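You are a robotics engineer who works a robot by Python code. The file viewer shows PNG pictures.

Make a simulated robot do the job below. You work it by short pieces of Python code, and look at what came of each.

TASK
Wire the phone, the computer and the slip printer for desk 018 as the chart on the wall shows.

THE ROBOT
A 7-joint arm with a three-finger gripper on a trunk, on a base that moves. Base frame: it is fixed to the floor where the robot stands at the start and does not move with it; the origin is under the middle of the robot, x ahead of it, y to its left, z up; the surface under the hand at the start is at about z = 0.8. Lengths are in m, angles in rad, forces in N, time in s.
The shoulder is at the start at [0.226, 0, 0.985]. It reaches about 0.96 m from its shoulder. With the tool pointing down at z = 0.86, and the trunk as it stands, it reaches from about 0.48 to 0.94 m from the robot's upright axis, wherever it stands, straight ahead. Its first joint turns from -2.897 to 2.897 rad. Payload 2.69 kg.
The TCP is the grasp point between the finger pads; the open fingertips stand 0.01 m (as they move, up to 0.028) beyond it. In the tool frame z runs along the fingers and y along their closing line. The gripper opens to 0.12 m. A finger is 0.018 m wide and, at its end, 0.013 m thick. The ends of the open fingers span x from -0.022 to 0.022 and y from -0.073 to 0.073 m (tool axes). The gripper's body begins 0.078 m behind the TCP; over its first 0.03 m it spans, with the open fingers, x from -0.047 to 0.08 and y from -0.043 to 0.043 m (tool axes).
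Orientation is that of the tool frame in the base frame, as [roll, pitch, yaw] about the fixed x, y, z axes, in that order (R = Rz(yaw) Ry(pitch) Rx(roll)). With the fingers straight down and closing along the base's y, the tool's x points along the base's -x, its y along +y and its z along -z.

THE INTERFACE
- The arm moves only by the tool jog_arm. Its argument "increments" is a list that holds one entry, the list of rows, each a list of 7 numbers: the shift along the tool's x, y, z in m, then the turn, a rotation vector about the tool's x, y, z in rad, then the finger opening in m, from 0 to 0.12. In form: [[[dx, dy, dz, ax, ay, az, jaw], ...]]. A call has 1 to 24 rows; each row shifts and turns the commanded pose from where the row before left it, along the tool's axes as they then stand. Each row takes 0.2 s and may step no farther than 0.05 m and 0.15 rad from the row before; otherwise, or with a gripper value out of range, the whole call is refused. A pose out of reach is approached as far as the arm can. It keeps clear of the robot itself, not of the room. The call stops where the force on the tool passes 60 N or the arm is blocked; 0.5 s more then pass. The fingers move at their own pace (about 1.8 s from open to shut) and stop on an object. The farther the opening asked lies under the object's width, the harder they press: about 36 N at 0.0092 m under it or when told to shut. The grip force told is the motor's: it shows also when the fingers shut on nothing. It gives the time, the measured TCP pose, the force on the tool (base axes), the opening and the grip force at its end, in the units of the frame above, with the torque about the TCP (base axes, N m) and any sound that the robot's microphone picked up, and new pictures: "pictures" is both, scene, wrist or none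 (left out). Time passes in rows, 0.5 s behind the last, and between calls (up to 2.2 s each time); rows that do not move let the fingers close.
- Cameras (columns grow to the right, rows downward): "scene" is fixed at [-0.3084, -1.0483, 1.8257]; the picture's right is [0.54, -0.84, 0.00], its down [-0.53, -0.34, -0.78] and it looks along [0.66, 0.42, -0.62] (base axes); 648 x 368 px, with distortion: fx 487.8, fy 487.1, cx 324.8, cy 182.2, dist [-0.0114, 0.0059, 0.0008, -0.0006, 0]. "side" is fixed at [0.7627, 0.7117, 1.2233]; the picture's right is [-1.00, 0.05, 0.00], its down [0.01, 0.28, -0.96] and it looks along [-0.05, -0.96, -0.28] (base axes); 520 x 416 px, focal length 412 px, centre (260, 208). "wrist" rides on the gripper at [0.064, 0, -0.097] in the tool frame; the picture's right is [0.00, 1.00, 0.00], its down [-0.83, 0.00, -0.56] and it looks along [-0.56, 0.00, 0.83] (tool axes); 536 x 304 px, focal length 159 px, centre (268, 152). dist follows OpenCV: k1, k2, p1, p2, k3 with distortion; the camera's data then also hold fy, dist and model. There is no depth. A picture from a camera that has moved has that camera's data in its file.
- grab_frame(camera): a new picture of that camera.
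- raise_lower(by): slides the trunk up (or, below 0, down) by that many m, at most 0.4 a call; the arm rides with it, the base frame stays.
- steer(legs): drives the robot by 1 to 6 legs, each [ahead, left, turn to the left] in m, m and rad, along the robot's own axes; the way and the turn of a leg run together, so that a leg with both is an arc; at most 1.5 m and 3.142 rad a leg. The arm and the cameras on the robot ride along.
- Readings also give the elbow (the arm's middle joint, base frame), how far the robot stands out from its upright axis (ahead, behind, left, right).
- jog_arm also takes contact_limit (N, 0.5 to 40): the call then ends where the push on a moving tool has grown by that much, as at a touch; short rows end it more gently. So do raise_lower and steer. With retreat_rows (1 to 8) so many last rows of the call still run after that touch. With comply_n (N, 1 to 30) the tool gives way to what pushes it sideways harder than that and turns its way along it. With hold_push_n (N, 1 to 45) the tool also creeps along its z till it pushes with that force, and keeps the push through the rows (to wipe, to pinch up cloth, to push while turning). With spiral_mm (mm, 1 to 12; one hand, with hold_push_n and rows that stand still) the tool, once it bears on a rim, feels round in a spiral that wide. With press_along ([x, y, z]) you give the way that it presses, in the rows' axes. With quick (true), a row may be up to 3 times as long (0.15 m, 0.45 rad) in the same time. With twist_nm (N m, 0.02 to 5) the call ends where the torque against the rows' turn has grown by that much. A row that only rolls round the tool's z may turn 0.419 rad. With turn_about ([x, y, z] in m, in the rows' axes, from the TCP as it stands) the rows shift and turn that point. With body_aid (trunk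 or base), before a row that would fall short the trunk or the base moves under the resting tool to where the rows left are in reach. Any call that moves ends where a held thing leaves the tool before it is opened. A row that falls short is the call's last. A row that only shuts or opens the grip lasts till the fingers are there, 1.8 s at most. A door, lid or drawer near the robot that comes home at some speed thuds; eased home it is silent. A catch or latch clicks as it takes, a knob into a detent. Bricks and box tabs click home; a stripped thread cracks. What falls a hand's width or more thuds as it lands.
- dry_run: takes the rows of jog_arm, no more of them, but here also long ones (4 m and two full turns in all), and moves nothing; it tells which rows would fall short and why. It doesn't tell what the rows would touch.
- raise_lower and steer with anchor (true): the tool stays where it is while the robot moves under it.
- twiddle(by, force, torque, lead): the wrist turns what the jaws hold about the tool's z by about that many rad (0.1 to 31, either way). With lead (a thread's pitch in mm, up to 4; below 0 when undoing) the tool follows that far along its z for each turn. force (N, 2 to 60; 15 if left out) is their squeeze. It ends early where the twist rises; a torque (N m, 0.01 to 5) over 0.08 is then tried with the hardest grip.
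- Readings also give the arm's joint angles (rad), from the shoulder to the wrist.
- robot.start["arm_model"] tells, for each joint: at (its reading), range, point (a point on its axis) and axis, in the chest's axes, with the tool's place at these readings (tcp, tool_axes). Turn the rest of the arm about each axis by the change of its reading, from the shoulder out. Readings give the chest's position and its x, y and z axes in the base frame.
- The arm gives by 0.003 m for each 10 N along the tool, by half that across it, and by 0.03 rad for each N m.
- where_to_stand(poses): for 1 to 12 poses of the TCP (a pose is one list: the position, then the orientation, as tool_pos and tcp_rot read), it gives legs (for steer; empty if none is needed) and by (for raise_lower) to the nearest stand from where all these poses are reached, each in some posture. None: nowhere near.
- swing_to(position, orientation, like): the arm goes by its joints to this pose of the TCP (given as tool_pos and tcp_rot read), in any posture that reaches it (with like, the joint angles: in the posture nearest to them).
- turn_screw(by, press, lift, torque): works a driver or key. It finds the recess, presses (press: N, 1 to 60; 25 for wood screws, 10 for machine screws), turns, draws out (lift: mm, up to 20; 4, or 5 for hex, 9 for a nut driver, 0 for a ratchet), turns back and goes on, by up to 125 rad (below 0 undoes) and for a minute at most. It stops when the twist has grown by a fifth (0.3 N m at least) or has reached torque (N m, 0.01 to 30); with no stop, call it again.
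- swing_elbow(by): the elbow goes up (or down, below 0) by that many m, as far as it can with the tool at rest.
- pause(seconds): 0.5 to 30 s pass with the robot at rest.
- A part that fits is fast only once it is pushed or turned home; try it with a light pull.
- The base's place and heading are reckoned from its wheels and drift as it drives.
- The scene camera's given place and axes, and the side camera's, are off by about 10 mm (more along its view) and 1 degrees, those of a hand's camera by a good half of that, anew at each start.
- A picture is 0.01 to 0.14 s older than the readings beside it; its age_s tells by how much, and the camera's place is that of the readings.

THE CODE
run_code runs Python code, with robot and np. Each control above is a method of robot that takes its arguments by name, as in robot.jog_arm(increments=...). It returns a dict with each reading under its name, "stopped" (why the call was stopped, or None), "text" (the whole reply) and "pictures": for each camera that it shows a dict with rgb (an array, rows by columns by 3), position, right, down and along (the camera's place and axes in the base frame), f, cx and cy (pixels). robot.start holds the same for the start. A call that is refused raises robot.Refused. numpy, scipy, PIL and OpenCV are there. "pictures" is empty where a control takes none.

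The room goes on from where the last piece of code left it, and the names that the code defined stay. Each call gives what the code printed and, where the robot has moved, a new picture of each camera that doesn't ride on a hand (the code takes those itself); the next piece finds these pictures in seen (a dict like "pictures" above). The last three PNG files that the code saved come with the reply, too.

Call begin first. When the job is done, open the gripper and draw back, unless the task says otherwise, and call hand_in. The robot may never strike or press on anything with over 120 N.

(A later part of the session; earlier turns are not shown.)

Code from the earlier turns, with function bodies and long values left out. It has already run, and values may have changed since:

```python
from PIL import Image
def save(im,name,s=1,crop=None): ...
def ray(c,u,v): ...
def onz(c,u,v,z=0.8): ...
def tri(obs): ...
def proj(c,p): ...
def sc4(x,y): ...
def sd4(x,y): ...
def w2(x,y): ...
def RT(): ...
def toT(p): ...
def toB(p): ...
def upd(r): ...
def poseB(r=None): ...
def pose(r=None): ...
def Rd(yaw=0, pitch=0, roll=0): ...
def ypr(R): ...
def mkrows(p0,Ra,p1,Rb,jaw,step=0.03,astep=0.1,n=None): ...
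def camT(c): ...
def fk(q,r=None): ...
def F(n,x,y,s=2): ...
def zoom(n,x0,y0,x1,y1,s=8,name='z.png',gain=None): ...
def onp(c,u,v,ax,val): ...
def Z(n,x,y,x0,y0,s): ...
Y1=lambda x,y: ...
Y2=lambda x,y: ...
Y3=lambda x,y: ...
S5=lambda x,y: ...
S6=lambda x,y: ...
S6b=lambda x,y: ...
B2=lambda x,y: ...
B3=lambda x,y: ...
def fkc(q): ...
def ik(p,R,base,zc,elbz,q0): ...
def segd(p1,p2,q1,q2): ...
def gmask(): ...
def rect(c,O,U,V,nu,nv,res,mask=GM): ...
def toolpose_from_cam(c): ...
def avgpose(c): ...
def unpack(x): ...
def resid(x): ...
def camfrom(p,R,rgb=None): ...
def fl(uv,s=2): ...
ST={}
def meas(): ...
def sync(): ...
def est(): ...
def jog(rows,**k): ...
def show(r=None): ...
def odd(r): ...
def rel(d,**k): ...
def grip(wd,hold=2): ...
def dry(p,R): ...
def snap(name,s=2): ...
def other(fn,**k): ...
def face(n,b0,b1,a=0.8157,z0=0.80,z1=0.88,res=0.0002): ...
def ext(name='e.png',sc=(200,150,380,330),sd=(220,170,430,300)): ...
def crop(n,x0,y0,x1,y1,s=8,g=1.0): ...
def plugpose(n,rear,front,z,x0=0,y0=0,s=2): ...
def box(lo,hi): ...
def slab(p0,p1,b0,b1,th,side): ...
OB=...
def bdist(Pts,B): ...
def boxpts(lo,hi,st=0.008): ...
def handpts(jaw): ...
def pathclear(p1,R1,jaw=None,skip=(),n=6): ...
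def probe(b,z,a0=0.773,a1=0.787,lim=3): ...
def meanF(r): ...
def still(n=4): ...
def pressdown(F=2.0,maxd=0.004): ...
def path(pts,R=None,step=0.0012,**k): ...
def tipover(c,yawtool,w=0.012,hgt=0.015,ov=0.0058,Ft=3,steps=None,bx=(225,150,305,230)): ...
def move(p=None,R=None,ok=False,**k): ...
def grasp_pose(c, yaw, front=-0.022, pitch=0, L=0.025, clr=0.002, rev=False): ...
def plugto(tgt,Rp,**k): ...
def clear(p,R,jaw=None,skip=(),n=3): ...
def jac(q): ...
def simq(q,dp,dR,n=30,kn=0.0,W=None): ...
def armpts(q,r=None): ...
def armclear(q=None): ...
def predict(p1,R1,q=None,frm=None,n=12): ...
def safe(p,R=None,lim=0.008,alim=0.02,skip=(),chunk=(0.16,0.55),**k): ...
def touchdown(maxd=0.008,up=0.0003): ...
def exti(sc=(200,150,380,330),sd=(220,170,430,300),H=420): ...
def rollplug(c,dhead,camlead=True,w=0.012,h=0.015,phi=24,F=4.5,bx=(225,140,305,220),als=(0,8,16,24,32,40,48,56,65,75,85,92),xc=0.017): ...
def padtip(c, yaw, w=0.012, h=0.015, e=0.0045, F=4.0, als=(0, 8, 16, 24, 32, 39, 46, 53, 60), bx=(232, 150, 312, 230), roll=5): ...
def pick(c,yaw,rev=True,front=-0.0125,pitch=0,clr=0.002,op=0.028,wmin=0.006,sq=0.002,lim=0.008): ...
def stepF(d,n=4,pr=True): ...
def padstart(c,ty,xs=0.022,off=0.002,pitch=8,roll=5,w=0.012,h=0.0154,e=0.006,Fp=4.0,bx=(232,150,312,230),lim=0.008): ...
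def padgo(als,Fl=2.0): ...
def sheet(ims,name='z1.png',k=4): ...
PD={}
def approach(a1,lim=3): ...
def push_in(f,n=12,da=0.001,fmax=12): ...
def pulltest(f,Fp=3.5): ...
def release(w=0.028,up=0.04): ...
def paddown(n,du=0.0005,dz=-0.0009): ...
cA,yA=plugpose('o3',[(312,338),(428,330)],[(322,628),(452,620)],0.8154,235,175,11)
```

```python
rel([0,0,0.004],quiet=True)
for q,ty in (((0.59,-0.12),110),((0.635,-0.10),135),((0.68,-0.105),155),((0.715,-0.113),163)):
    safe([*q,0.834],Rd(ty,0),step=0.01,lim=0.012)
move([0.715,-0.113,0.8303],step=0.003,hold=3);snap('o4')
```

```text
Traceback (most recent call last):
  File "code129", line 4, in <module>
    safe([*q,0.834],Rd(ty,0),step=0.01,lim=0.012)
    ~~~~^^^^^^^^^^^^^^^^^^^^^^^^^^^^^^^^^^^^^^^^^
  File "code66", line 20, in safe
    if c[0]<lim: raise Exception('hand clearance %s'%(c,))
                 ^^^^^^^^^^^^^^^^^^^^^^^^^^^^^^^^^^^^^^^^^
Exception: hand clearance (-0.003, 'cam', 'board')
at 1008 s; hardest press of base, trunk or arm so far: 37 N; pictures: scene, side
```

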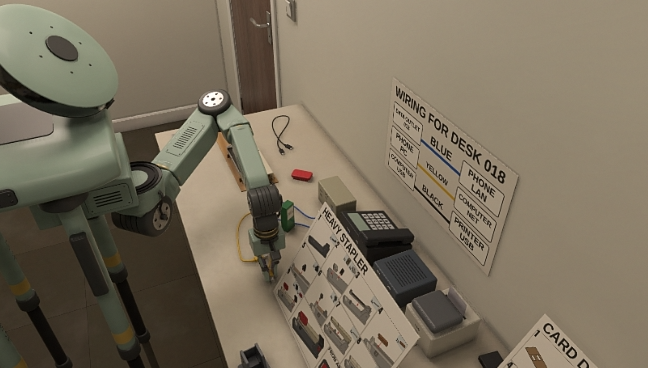

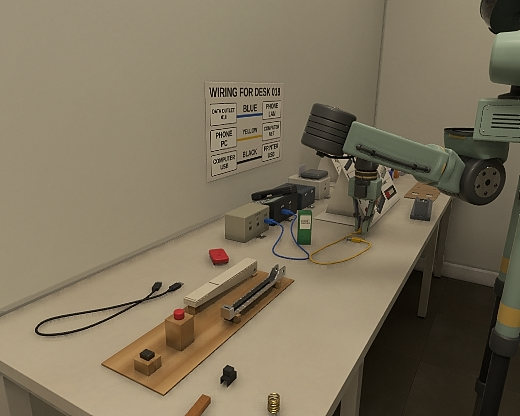

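```python
for q,ty in (((0.57,-0.125,0.85),90),((0.595,-0.095,0.852),100),((0.635,-0.075,0.85),125),((0.665,-0.085,0.84),150),((0.69,-0.10,0.835),160),((0.715,-0.11,0.834),163)):
    safe(q,Rd(ty,0),step=0.01,lim=0.012)
move([0.715,-0.11,0.8303],step=0.003,hold=3);snap('o4')
```

```text
t 1009.1 T [ 0.5709 -0.1236  0.8502] ypr [89.8 -0.3 -0.1] F [-0.9  0.1  0.1] w 0.0121 29.0 elb [0.526 0.231 1.142] q [-0.9   1.88  1.48  2.46  1.31  1.38  0.04] 
    clr (0.025, 'body', 'board') (0.098, 'fore', 'board', 0.0)
Traceback (most recent call last):
  File "code130", line 3, in <module>
    safe(q,Rd(ty,0),step=0.01,lim=0.012)
    ~~~~^^^^^^^^^^^^^^^^^^^^^^^^^^^^^^^^
  File "code66", line 20, in safe
    if c[0]<lim: raise Exception('hand clearance %s'%(c,))
                 ^^^^^^^^^^^^^^^^^^^^^^^^^^^^^^^^^^^^^^^^^
Exception: hand clearance (0.011, 'cam', 'board')
at 1009 s; hardest press of base, trunk or arm so far: 37 N; pictures: scene, side
```

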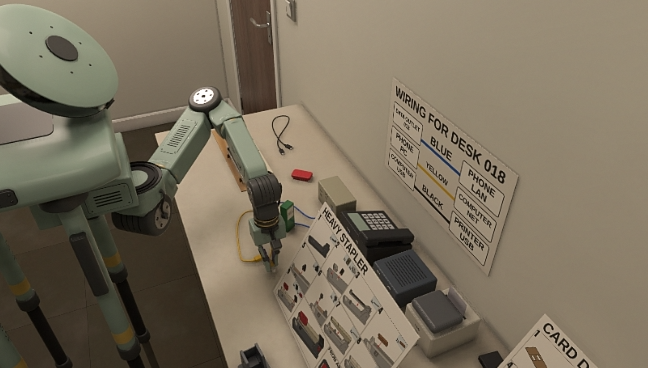

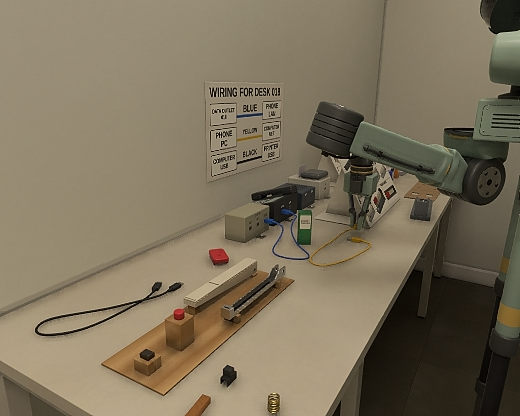

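```python
print(OB.keys() if hasattr(OB,'keys') else OB)
W=(((0.58,-0.095,0.855),90),((0.60,-0.07,0.857),100),((0.635,-0.062,0.853),125),((0.665,-0.075,0.84),150),((0.69,-0.095,0.835),162),((0.715,-0.11,0.834),165))
for q,ty in W: print(q,ty,clear(np.array(q),Rd(ty,0)))
```

```text
dict_keys(['board', 'wedge', 'outlet', 'phone', 'handset', 'comp', 'printer', 'lid', 'green', 'red', 'jig', 'wall', 'table'])
(0.58, -0.095, 0.855) 90 [(0.033, 'cam', 'board'), (0.066, 'wrist', 'board'), (0.069, 'body', 'board')]
(0.6, -0.07, 0.857) 100 [(0.036, 'cam', 'board'), (0.054, 'body', 'green'), (0.061, 'side', 'green')]
(0.635, -0.062, 0.853) 125 [(0.035, 'body', 'green'), (0.046, 'cam', 'board'), (0.049, 'side', 'green')]
(0.665, -0.075, 0.84) 150 [(0.032, 'body', 'green'), (0.045, 'side', 'green'), (0.058, 'wrist', 'board')]
(0.69, -0.095, 0.835) 162 [(0.043, 'wrist', 'board'), (0.051, 'body', 'green'), (0.051, 'cam', 'handset')]
(0.715, -0.11, 0.834) 165 [(0.026, 'cam', 'handset'), (0.038, 'wrist', 'board'), (0.04, 'cam', 'phone')]
at 1009 s; hardest press of base, trunk or arm so far: 37 N; pictures: none, as the robot has not moved
```

```python
for q,ty in W: safe(q,Rd(ty,0),step=0.01,lim=0.012,quiet=True)
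move([0.715,-0.11,0.8303],step=0.003,hold=3);snap('o4')
```

```text
t 1017.8 T [ 0.7152 -0.1112  0.8306] ypr [165.1   0.2   0.1] F [ 0.4 -0.4  0.6] w 0.0121 29.2 elb [0.554 0.204 1.146] q [-0.78  1.9   1.69  2.03  1.32  1.32 -0.92] 
   >> mean force: [0.01, -0.14, -0.02]
at 1018 s; hardest press of base, trunk or arm so far: 37 N; pictures: scene, side, o4.png
```

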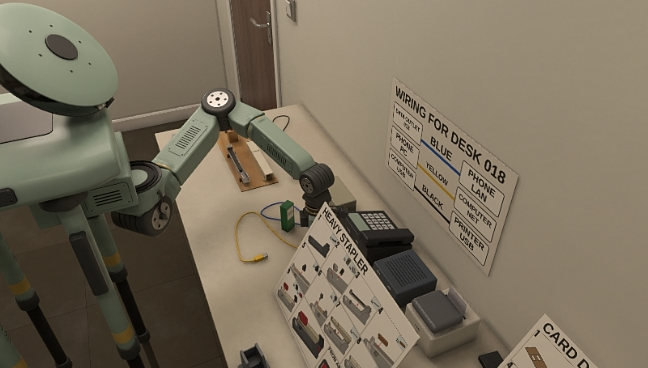

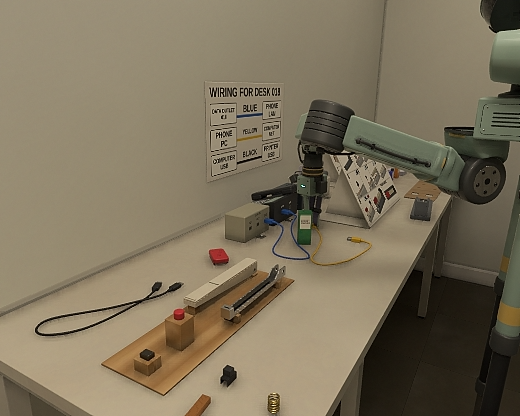

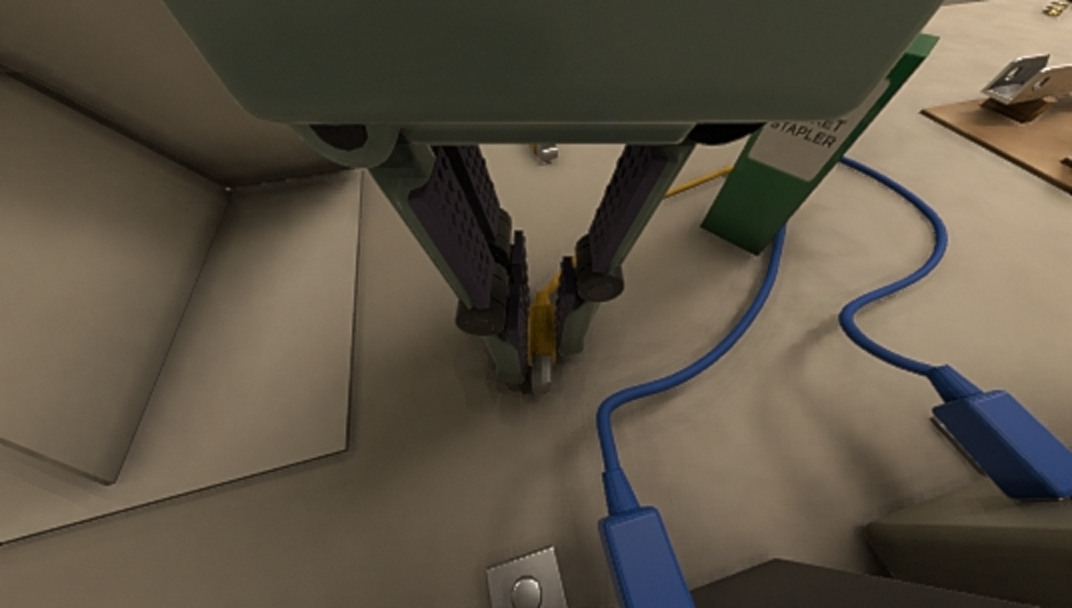

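```python
rel([0,0,0.002],quiet=True)
safe([0.698,-0.118,0.8325],Rd(163,0),step=0.005,lim=0.012)
move([0.698,-0.118,0.8303],step=0.003,hold=3)
for w in (0.012,0.016,0.021,0.028): grip(w,0)
rel([0,0,0.025],step=0.008,quiet=True);snap('o5',0)
safe([0.72,-0.07,0.90],Rd(163,0),quiet=True)
safe([0.72,-0.07,0.90],Rd(70,0),quiet=True)
safe([0.72,-0.07,0.90],Rd(-15,0),quiet=True)
safe([0.715,-0.12,0.87],Rd(-17,0),jaw=0.04,hold=3);snap('o6')
Image.fromarray(crop('o6',235,160,305,240,11,1.4)).save('z2.png')
```

```text
t 1019.5 T [ 0.6975 -0.1186  0.8322] ypr [163.    0.1   0.1] F [ 0.1 -0.3 -0.4] w 0.0121 28.7 elb [0.551 0.201 1.151] q [-0.78  1.91  1.68  2.09  1.32  1.32 -0.94] 
    clr (0.025, 'wrist', 'board') (0.032, 'fore', 'board', 0.0)
t 1020.3 T [ 0.6969 -0.1174  0.8304] ypr [163.    0.1   0.1] F [-0.1  0.5  0.7] w 0.0121 28.8 elb [0.547 0.202 1.148] q [-0.78  1.91  1.68  2.09  1.32  1.31 -0.94] 
   >> mean force: [-0.18, 0.02, 0.36]
t 1021.4 T [ 0.6969 -0.1174  0.8304] ypr [163.    0.1   0.1] F [-0.1 -0.6 -0.3] w 0.0121 12.6 elb [0.547 0.202 1.148] q [-0.78  1.91  1.68  2.09  1.32  1.31 -0.94] 
   >> mean force: [0.07, 0.12, 0.13]
t 1022.0 T [ 0.6968 -0.1175  0.8304] ypr [163.    0.1   0.1] F [-0.6  0.3  0.2] w 0.0163 0.1 elb [0.547 0.202 1.148] q [-0.78  1.91  1.68  2.09  1.32  1.31 -0.94] 
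   >> mean force: [0.01, -0.14, 0.03]
t 1022.6 T [ 0.6968 -0.1175  0.8304] ypr [163.    0.1   0.1] F [-0.1  0.   0.9] w 0.0214 0.0 elb [0.547 0.202 1.148] q [-0.78  1.91  1.68  2.09  1.32  1.31 -0.94] 
   >> mean force: [0.06, -0.06, -0.04]
t 1023.2 T [ 0.6968 -0.1175  0.8304] ypr [163.    0.1   0.1] F [ 0.1 -0.4 -0.6] w 0.0277 0.0 elb [0.547 0.202 1.148] q [-0.78  1.91  1.68  2.09  1.32  1.31 -0.94] 
   >> mean force: [0.04, 0.21, -0.13]
t 1035.3 T [ 0.7143 -0.1199  0.8684] ypr [-16.7   0.1   0. ] F [ 0.7 -0.1  0.3] w 0.0395 0.1 elb [0.567 0.212 1.072] q [-0.76  1.66  1.44  2.02  1.44  1.65  2.18] 
   >> mean force: [-0.04, -0.86, -0.18]
    clr (0.028, 'wrist', 'board') (0.038, 'fore', 'board', 0.0)
at 1035 s; hardest press of base, trunk or arm so far: 37 N; pictures: scene, side, o6.png, z2.png
```

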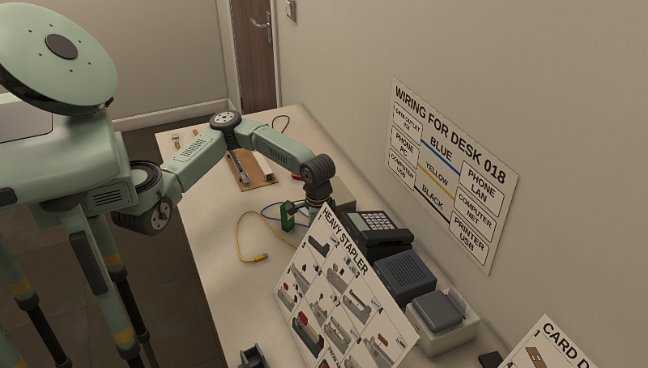

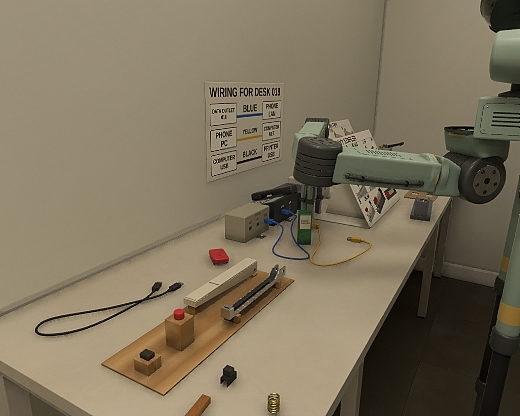

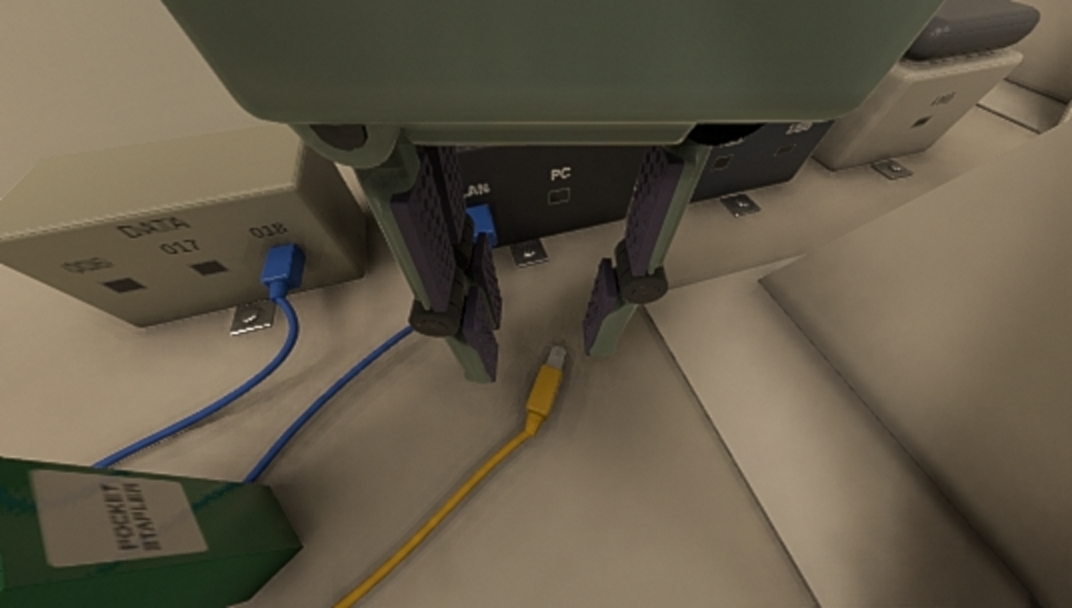

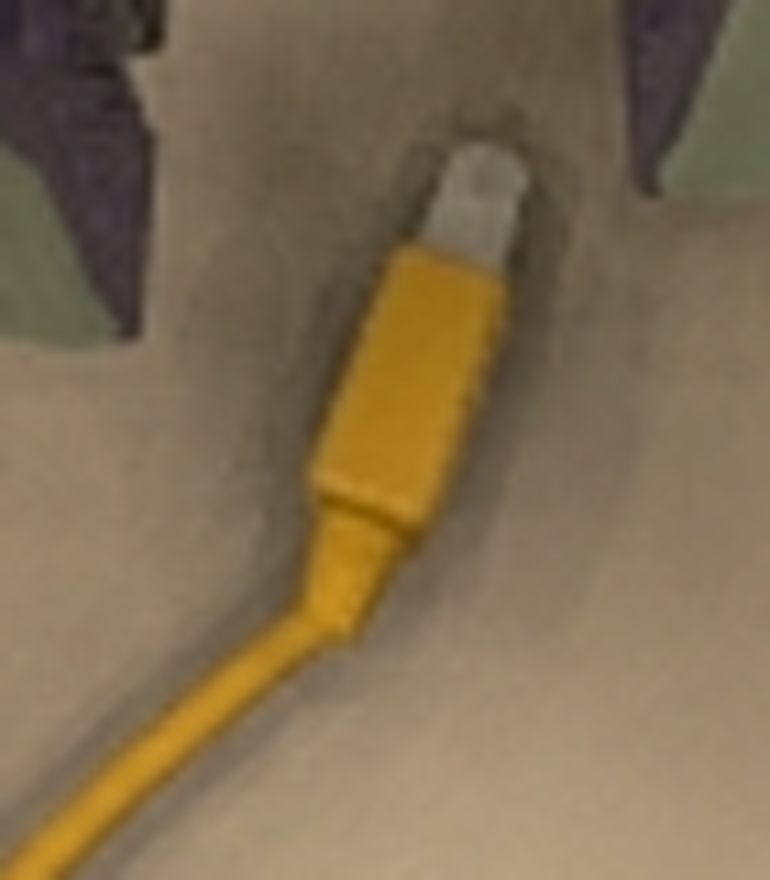

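```python
cA,yA=plugpose('o6',[(312,468),(428,510)],[(398,243),(505,278)],0.8154,235,160,11)
for pit in (10,15,20):
    R=Rd(yA,pit,5);p=np.r_[cA[:2],0.8154]-R@np.array([0.022,0,0.0265])
    p2=p+Rd(yA,0)[:,1]*0.02+[0,0,-0.009]
    qs=predict(p,R)
    print(pit,clear(p,R,0),clear(p2,R,0),np.round(qs[-1],2),armclear(qs[-1])[0])
```

```text
rear [ 0.6901 -0.1108  0.8154] front [ 0.7091 -0.1247  0.8154] len 0.0235 yaw -36.2 widths 0.0112 0.011
10 [(0.007, 'wrist', 'board'), (0.02, 'body', 'board'), (0.033, 'side', 'board')] [(0.024, 'wrist', 'board'), (0.041, 'body', 'board'), (0.048, 'cam', 'green')] [-0.81  1.63  1.49  2.18  1.65  1.53  2.41] (0.035, 'fore', 'board', 0.0)
15 [(0.016, 'wrist', 'board'), (0.026, 'body', 'board'), (0.031, 'side', 'board')] [(0.034, 'wrist', 'board'), (0.043, 'cam', 'green'), (0.044, 'body', 'board')] [-0.87  1.62  1.48  2.25  1.72  1.48  2.4 ] (0.054, 'fore', 'board', 0.0)
20 [(0.025, 'wrist', 'board'), (0.033, 'body', 'board'), (0.034, 'side', 'board')] [(0.041, 'cam', 'green'), (0.042, 'wrist', 'board'), (0.051, 'body', 'board')] [-0.92  1.6   1.48  2.32  1.79  1.42  2.38] (0.073, 'fore', 'board', 0.0)
at 1035 s; hardest press of base, trunk or arm so far: 37 N; pictures: none, as the robot has not moved
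```

```python
safe([0.715,-0.115,0.872],Rd(yA,20,5),jaw=0.0,lim=0.012)
padstart(cA,yA,off=0.003,pitch=20,bx=(232,135,312,215),lim=0.012)
padgo([8,16,24,32,39,46,53])
sheet(PD['ims'])
```

```text
t 1037.0 T [ 0.7144 -0.1157  0.8717] ypr [-36.1  20.1   4.9] F [-0.1  0.3 -0.9] w 0.0001 29.4 elb [0.523 0.256 1.057] q [-0.95  1.61  1.41  2.29  1.72  1.45  2.44] 
    clr (0.024, 'wrist', 'board') (0.086, 'fore', 'board', 0.0)
contact 10 [ 0.0008 -0.0009 -0.0015] [ 0.0559 -0.0829  4.68  ]
   8 0.1 [ 0.3 -0.9  3.8] [ 0.7115 -0.127   0.8462]
   16 -0.0 [ 0.6 -1.6  5. ] [ 0.7132 -0.1258  0.8462]
   24 0.2 [ 0.5 -0.4  5.3] [ 0.7149 -0.1236  0.8472]
   32 0.0 [0.7 0.6 4.3] [ 0.717  -0.1214  0.8467]
   39 -0.0 [0.4 0.1 1.5] [ 0.7183 -0.1194  0.8443]
   46 -0.8 [0.1 0.2 0.9] [ 0.7186 -0.1176  0.8436]
   53 -1.2 [ 0.9 -0.4  2.5] [ 0.7201 -0.1163  0.8442]
at 1058 s; hardest press of base, trunk or arm so far: 37 N; pictures: scene, side, z1.png
```

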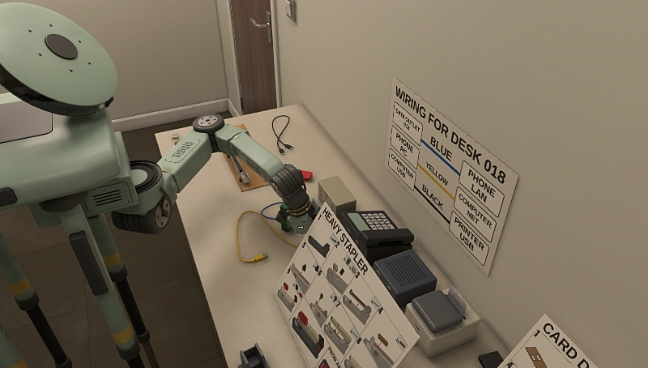

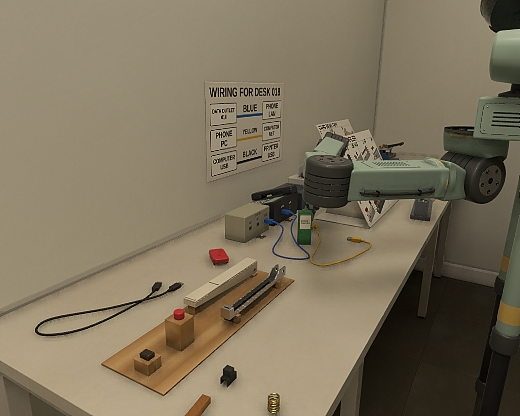

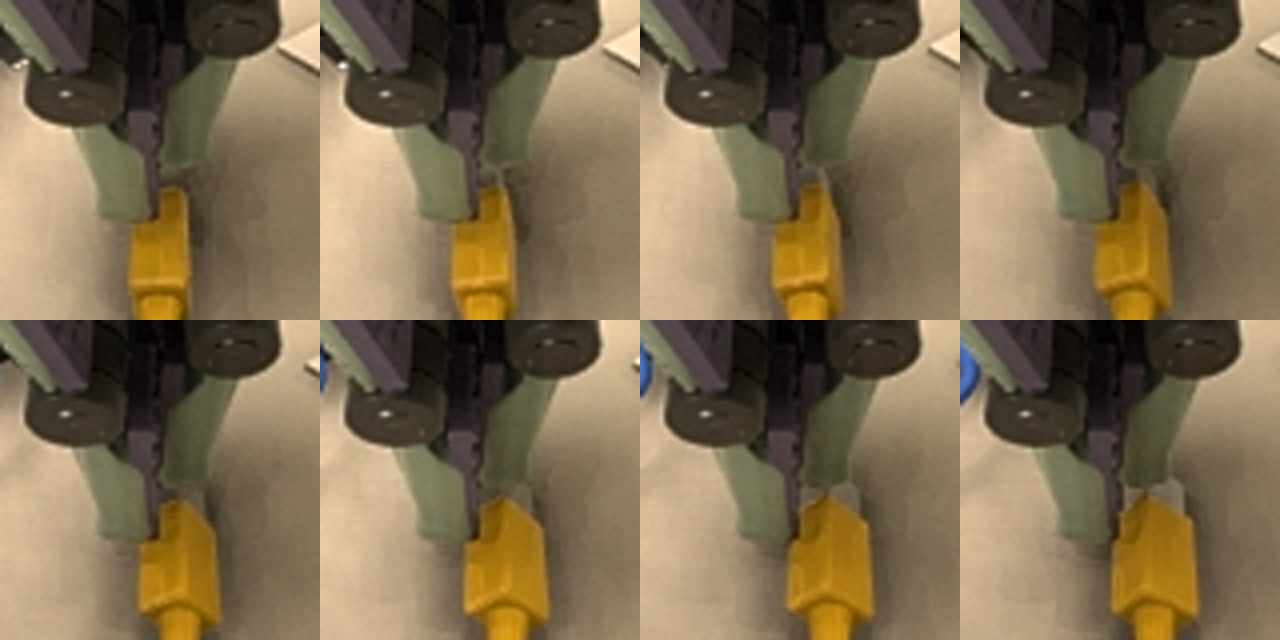

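```python
def padfin(n,f):
    PD['ims']=[]
    for i in range(n):
        p0,Ra=est()
        du,dz=(0.0008,-0.0003) if f[2]>3.5 else ((0.0005,-0.0008) if f[2]>1.5 else (0.0,-0.0011))
        f=meanF(jog(mkrows(p0,Ra,p0+PD['d']*du+[0,0,dz],Ra,0,n=2)+[[0]*7]*4));print('  ',du,dz,f.round(1),ST['pm'].round(4));snap('u',0);PD['ims'].append(crop('u',*PD['bx'],4,1.8))
    sheet(PD['ims']);return f
f=padfin(4,PD['f'])
```

```text
0.0005 -0.0008 [1.3 0.1 5.2] [ 0.7211 -0.1166  0.8434]
   0.0008 -0.0003 [2.2 0.9 5.7] [ 0.7216 -0.1156  0.8437]
   0.0008 -0.0003 [ 0.1 -0.1  0.1] [ 0.7218 -0.1142  0.8408]
   0.0 -0.0011 [ 0.   0.3 -0.1] [ 0.7211 -0.1145  0.8397]
at 1063 s; hardest press of base, trunk or arm so far: 37 N; pictures: scene, side, z1.png
```

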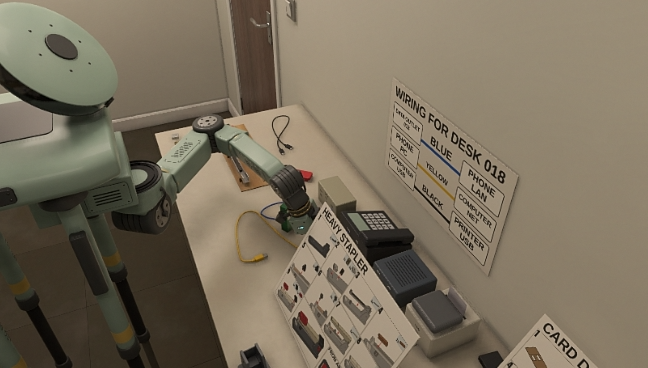

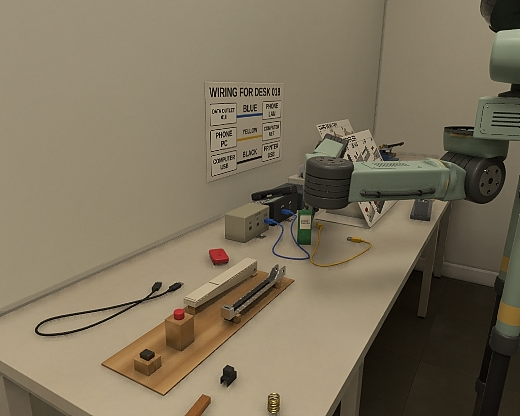

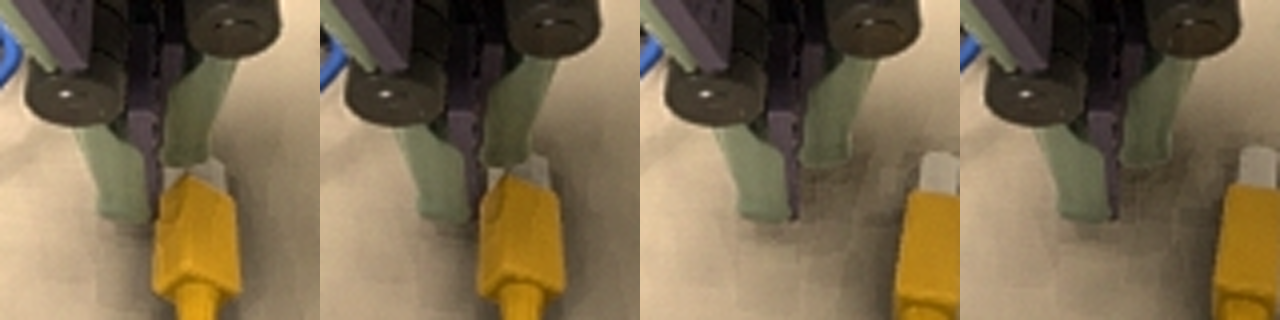

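```python
rel([0,0,0.025],step=0.008,quiet=True)
safe([0.705,-0.118,0.872],Rd(-38,13,0),jaw=0.04,hold=3,lim=0.012);snap('o7')
Image.fromarray(crop('o7',235,170,305,250,11,1.4)).save('z2.png')
```

```text
t 1065.7 T [ 0.7048 -0.1191  0.8715] ypr [-38.5  13.    0.2] F [ 0.9 -0.2  0.1] w 0.0401 0.1 elb [0.532 0.251 1.056] q [-0.91  1.6   1.4   2.21  1.58  1.5   2.52] 
   >> mean force: [0.14, 0.23, 0.38]
    clr (0.034, 'wrist', 'board') (0.077, 'fore', 'board', 0.0)
at 1066 s; hardest press of base, trunk or arm so far: 37 N; pictures: scene, side, o7.png, z2.png
```

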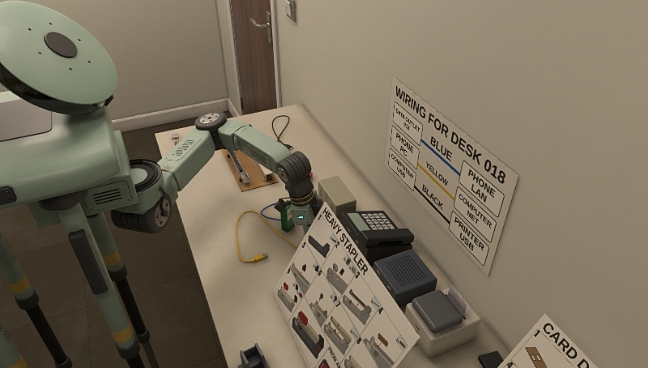

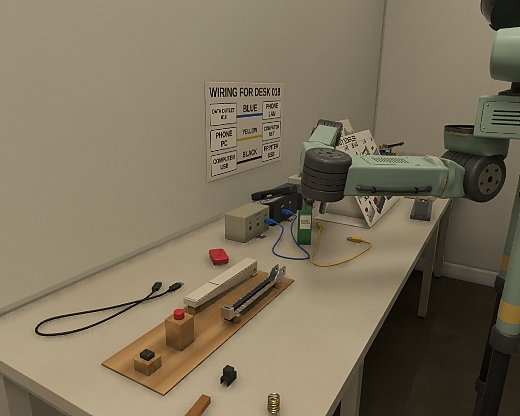

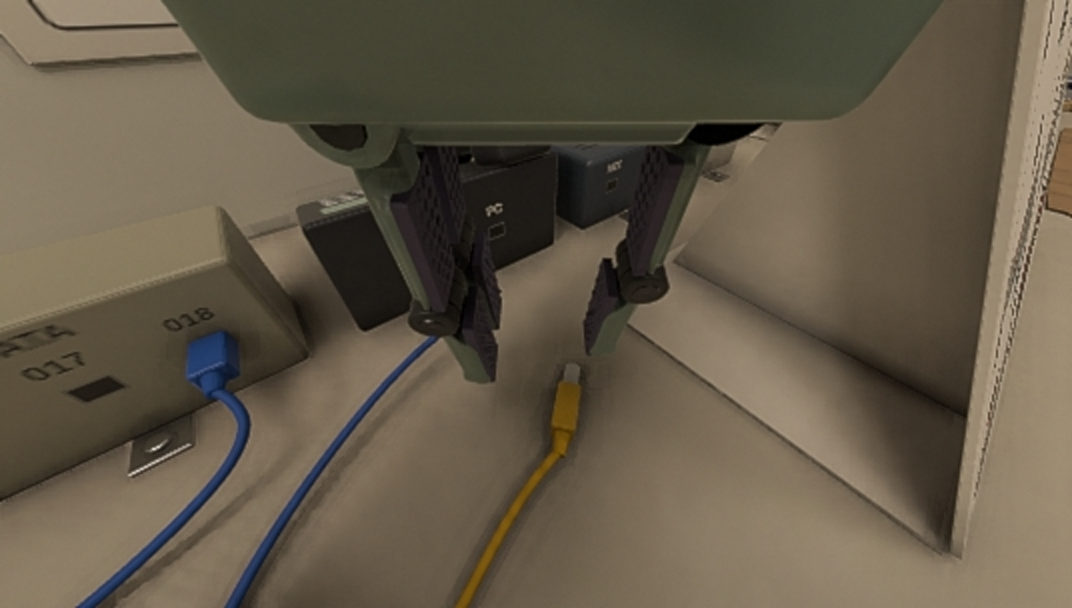

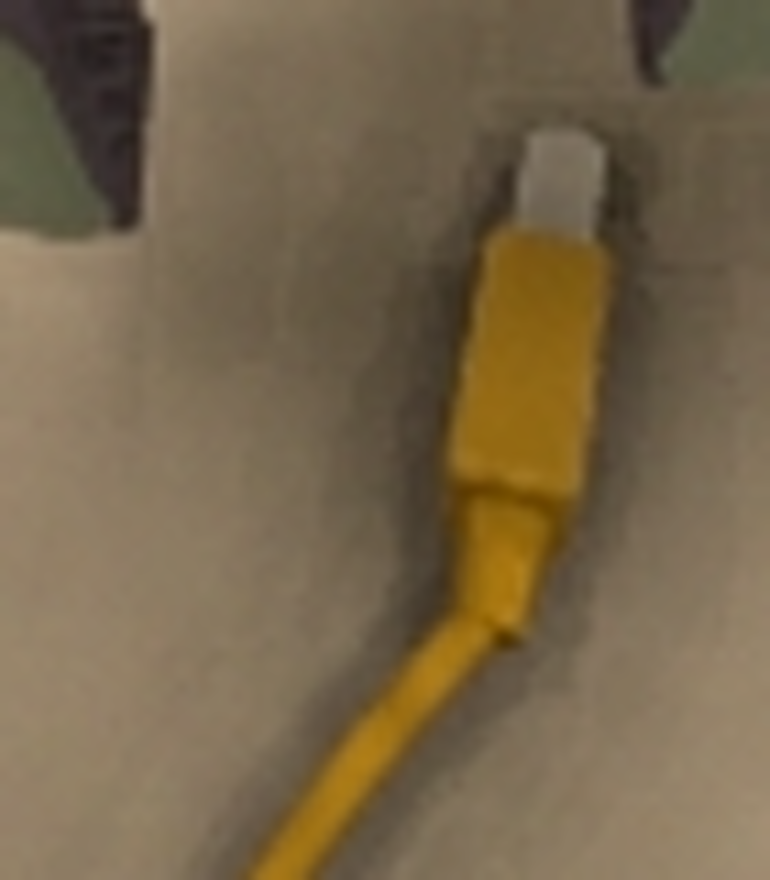

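```python
def ridgego(als,Ft=3.0):
    d,f=PD['d'],PD['f']
    P=lambda al: 0.0192*np.array([np.sin(np.radians(al-38)),np.cos(np.radians(al-38))])
    for a1 in als:
        u=P(a1)-P(PD['al']);p0,Ra=est()
        dz=min(u[1],0)+np.clip((f[2]-Ft)/3300*0.7,-0.0007,0.0007)
        f=meanF(jog(mkrows(p0,Ra,p0+d*u[0]+[0,0,dz],Ra,0,n=2)+[[0]*7]*3));print('  r',a1,round(dz*1000,1),f.round(1),ST['pm'].round(4));snap('u',0);PD['ims'].append(crop('u',*PD['bx'],4,1.8))
        PD['al']=a1;PD['f']=f
cA,yA=plugpose('o7',[(452,462),(585,480)],[(488,230),(612,245)],0.8154,235,170,11)
padstart(cA,yA,off=-0.006,pitch=13,roll=4,bx=(232,125,312,205),lim=0.01)
padgo([8,16,24,32]);ridgego([39,46,53])
sheet(PD['ims'])
```

```text
rear [ 0.6801 -0.1131  0.8154] front [ 0.6957 -0.131   0.8154] len 0.0236 yaw -49.0 widths 0.0115 0.0119
contact 11 [ 0.0002 -0.     -0.0019] [ 0.459  -0.2695  5.3   ]
   8 0.3 [-1.7 -1.   5.1] [ 0.6934 -0.1296  0.8451]
   16 0.2 [-0.5 -1.1  6. ] [ 0.6961 -0.1276  0.8452]
   24 0.4 [-0.4 -0.9  5.6] [ 0.6972 -0.1254  0.8453]
   32 0.1 [-0.6 -1.2  5.4] [ 0.6992 -0.1244  0.8451]
  r 39 0.5 [-0.9  0.5  5.1] [ 0.7003 -0.1232  0.8461]
  r 46 0.3 [-0.1  0.2  5.2] [ 0.7013 -0.1224  0.8465]
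  r 53 -0.0 [0.5 0.2 2. ] [ 0.7044 -0.1194  0.8456]
at 1088 s; hardest press of base, trunk or arm so far: 37 N; pictures: scene, side, z1.png
```

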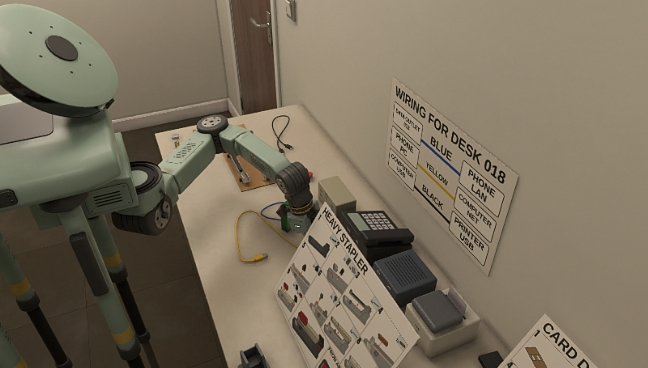

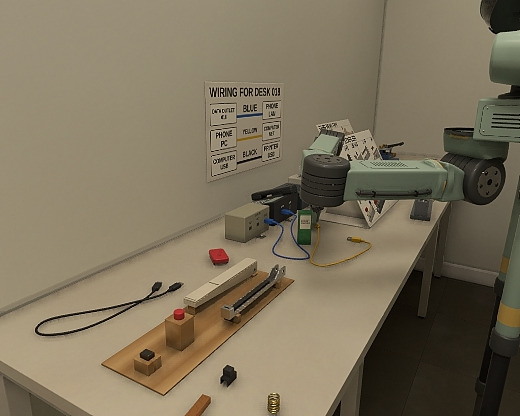

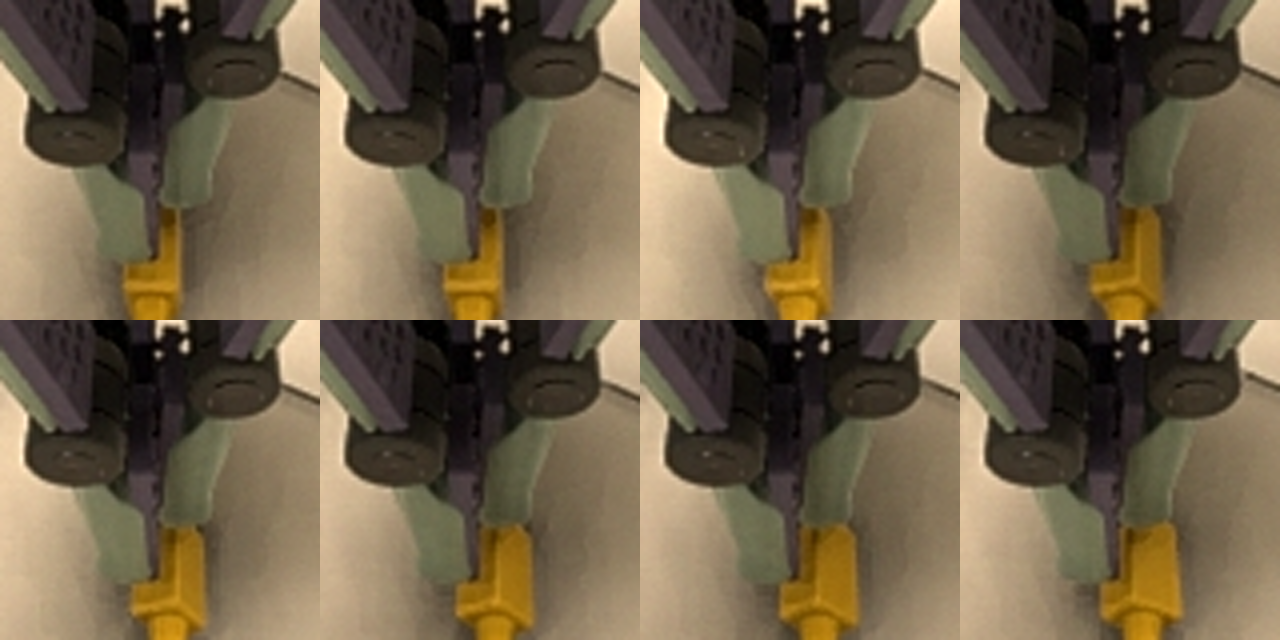

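```python
PD['ims']=[];ridgego([58,63,68,73,78,83,88,92]);sheet(PD['ims'])
```

```text
r 58 -0.7 [0.2 0.5 2.8] [ 0.7055 -0.1187  0.8442]
  r 63 -0.7 [-0.   0.6  2.1] [ 0.7069 -0.1179  0.8436]
  r 68 -1.0 [1.5 1.2 4.1] [ 0.7082 -0.117   0.8425]
  r 73 -0.7 [0.2 0.  0.2] [ 0.7095 -0.1164  0.8407]
  r 78 -1.6 [-0.7 -0.   1.8] [ 0.71   -0.1144  0.84  ]
  r 83 -1.4 [-0.3 -1.4  3.8] [ 0.7118 -0.1139  0.8391]
  r 88 -1.1 [-1.4 -0.5  5.5] [ 0.7106 -0.1128  0.84  ]
  r 92 -0.5 [-1.4 -0.5  7.6] [ 0.7118 -0.1132  0.8396]
at 1100 s; hardest press of base, trunk or arm so far: 37 N; pictures: scene, side, z1.png
```

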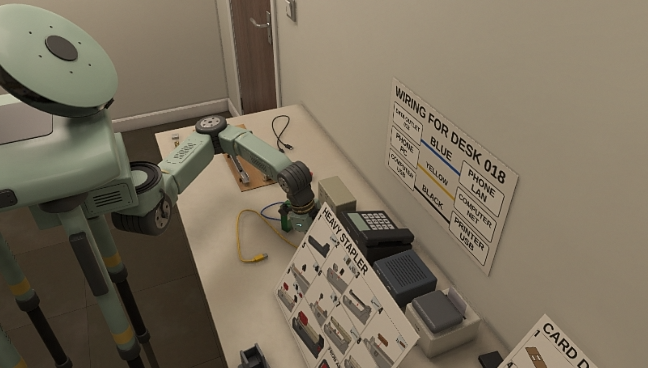

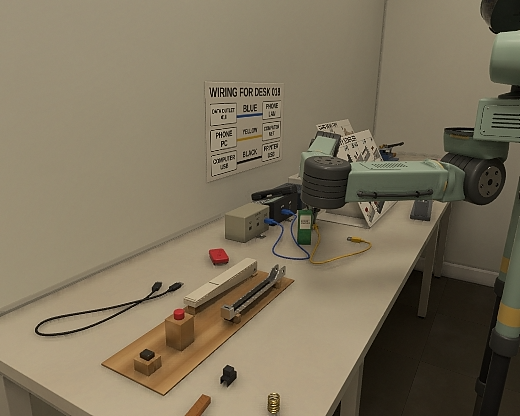

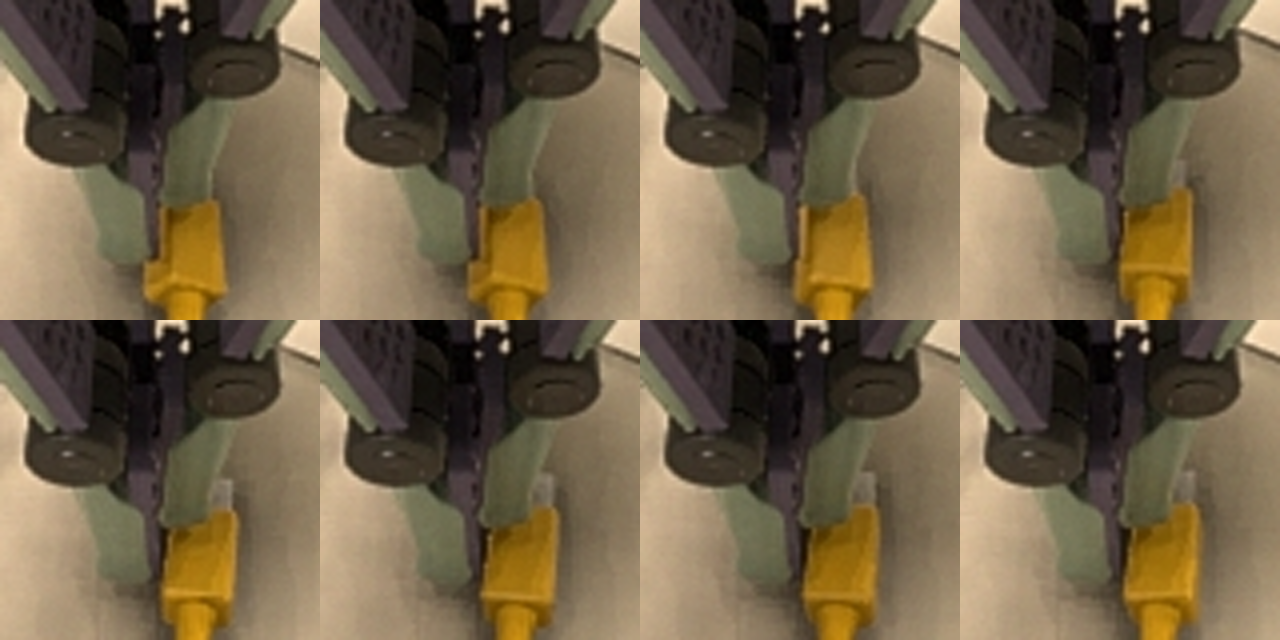

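```python
other(robot.pause,seconds=12)
PD['ims']=[]
for dz in (0.001,0.001,0.001,0.001,0.001,0.002,0.004,0.008):
    f,r=stepF([0,0,dz]);snap('u',0);PD['ims'].append(crop('u',232,135,312,215,4,1.8))
sheet(PD['ims'])
```

```text
t 1113.6 T [ 0.7119 -0.1132  0.8396] ypr [-48.9  12.9   3.9] F [-1.7 -0.4  6.9] w 0.0 29.2 elb [0.529 0.253 1.04 ] q [-0.92  1.58  1.47  2.22  1.65  1.47  2.72] 
   >> mean force: [-1.51, 0.62, 7.49]
   [0.    0.    0.001] [ 0.7119 -0.1132  0.8396] [-2.  -0.1  7.3] [] None
   [0.    0.    0.001] [ 0.7121 -0.113   0.8397] [-0.8 -0.6  4.6] [] None
   [0.    0.    0.001] [ 0.7124 -0.113   0.8399] [-0.7  0.2  2.7] [] None
   [0.    0.    0.001] [ 0.7127 -0.1123  0.8405] [ 0.1 -0.3  1.1] [] None
   [0.    0.    0.001] [ 0.7126 -0.1123  0.8406] [0.1 0.2 0.3] [] None
   [0.    0.    0.002] [ 0.7123 -0.1122  0.8416] [0.2 0.1 0.4] [] None
   [0.    0.    0.004] [ 0.7125 -0.1128  0.847 ] [-0.3 -0.  -0.1] [] None
   [0.    0.    0.008] [ 0.712  -0.1124  0.8549] [ 0.3 -0.1  0.4] [] None
at 1123 s; hardest press of base, trunk or arm so far: 37 N; pictures: scene, side, z1.png
```

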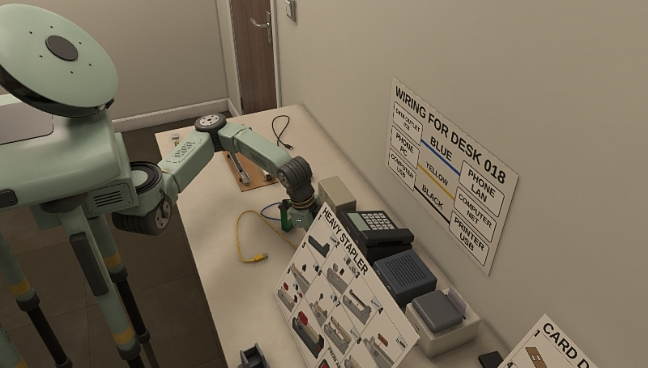

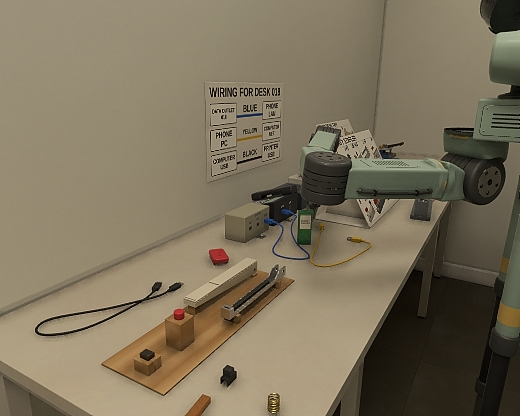

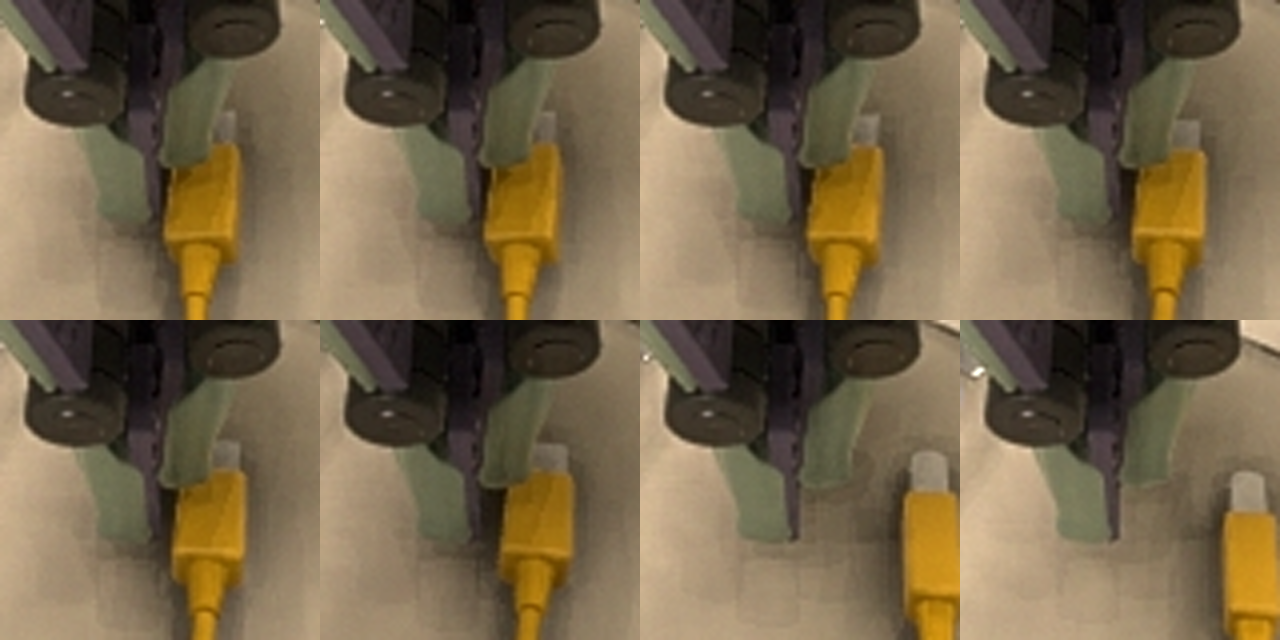

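```python
rel([0,0,0.015],step=0.008,quiet=True)
safe([0.705,-0.118,0.872],Rd(-38,13,0),jaw=0.04,hold=3,lim=0.012);snap('o8')
Image.fromarray(crop('o8',235,170,305,250,11,1.4)).save('z2.png')
```

```text
t 1125.3 T [ 0.7062 -0.1174  0.8722] ypr [-38.2  13.   -0.2] F [-0.1 -0.1  0.3] w 0.04 0.1 elb [0.532 0.249 1.054] q [-0.92  1.62  1.39  2.21  1.55  1.5   2.52] 
   >> mean force: [-0.1, -0.31, -0.11]
    clr (0.034, 'wrist', 'board') (0.078, 'fore', 'board', 0.0)
at 1125 s; hardest press of base, trunk or arm so far: 37 N; pictures: scene, side, o8.png, z2.png
```

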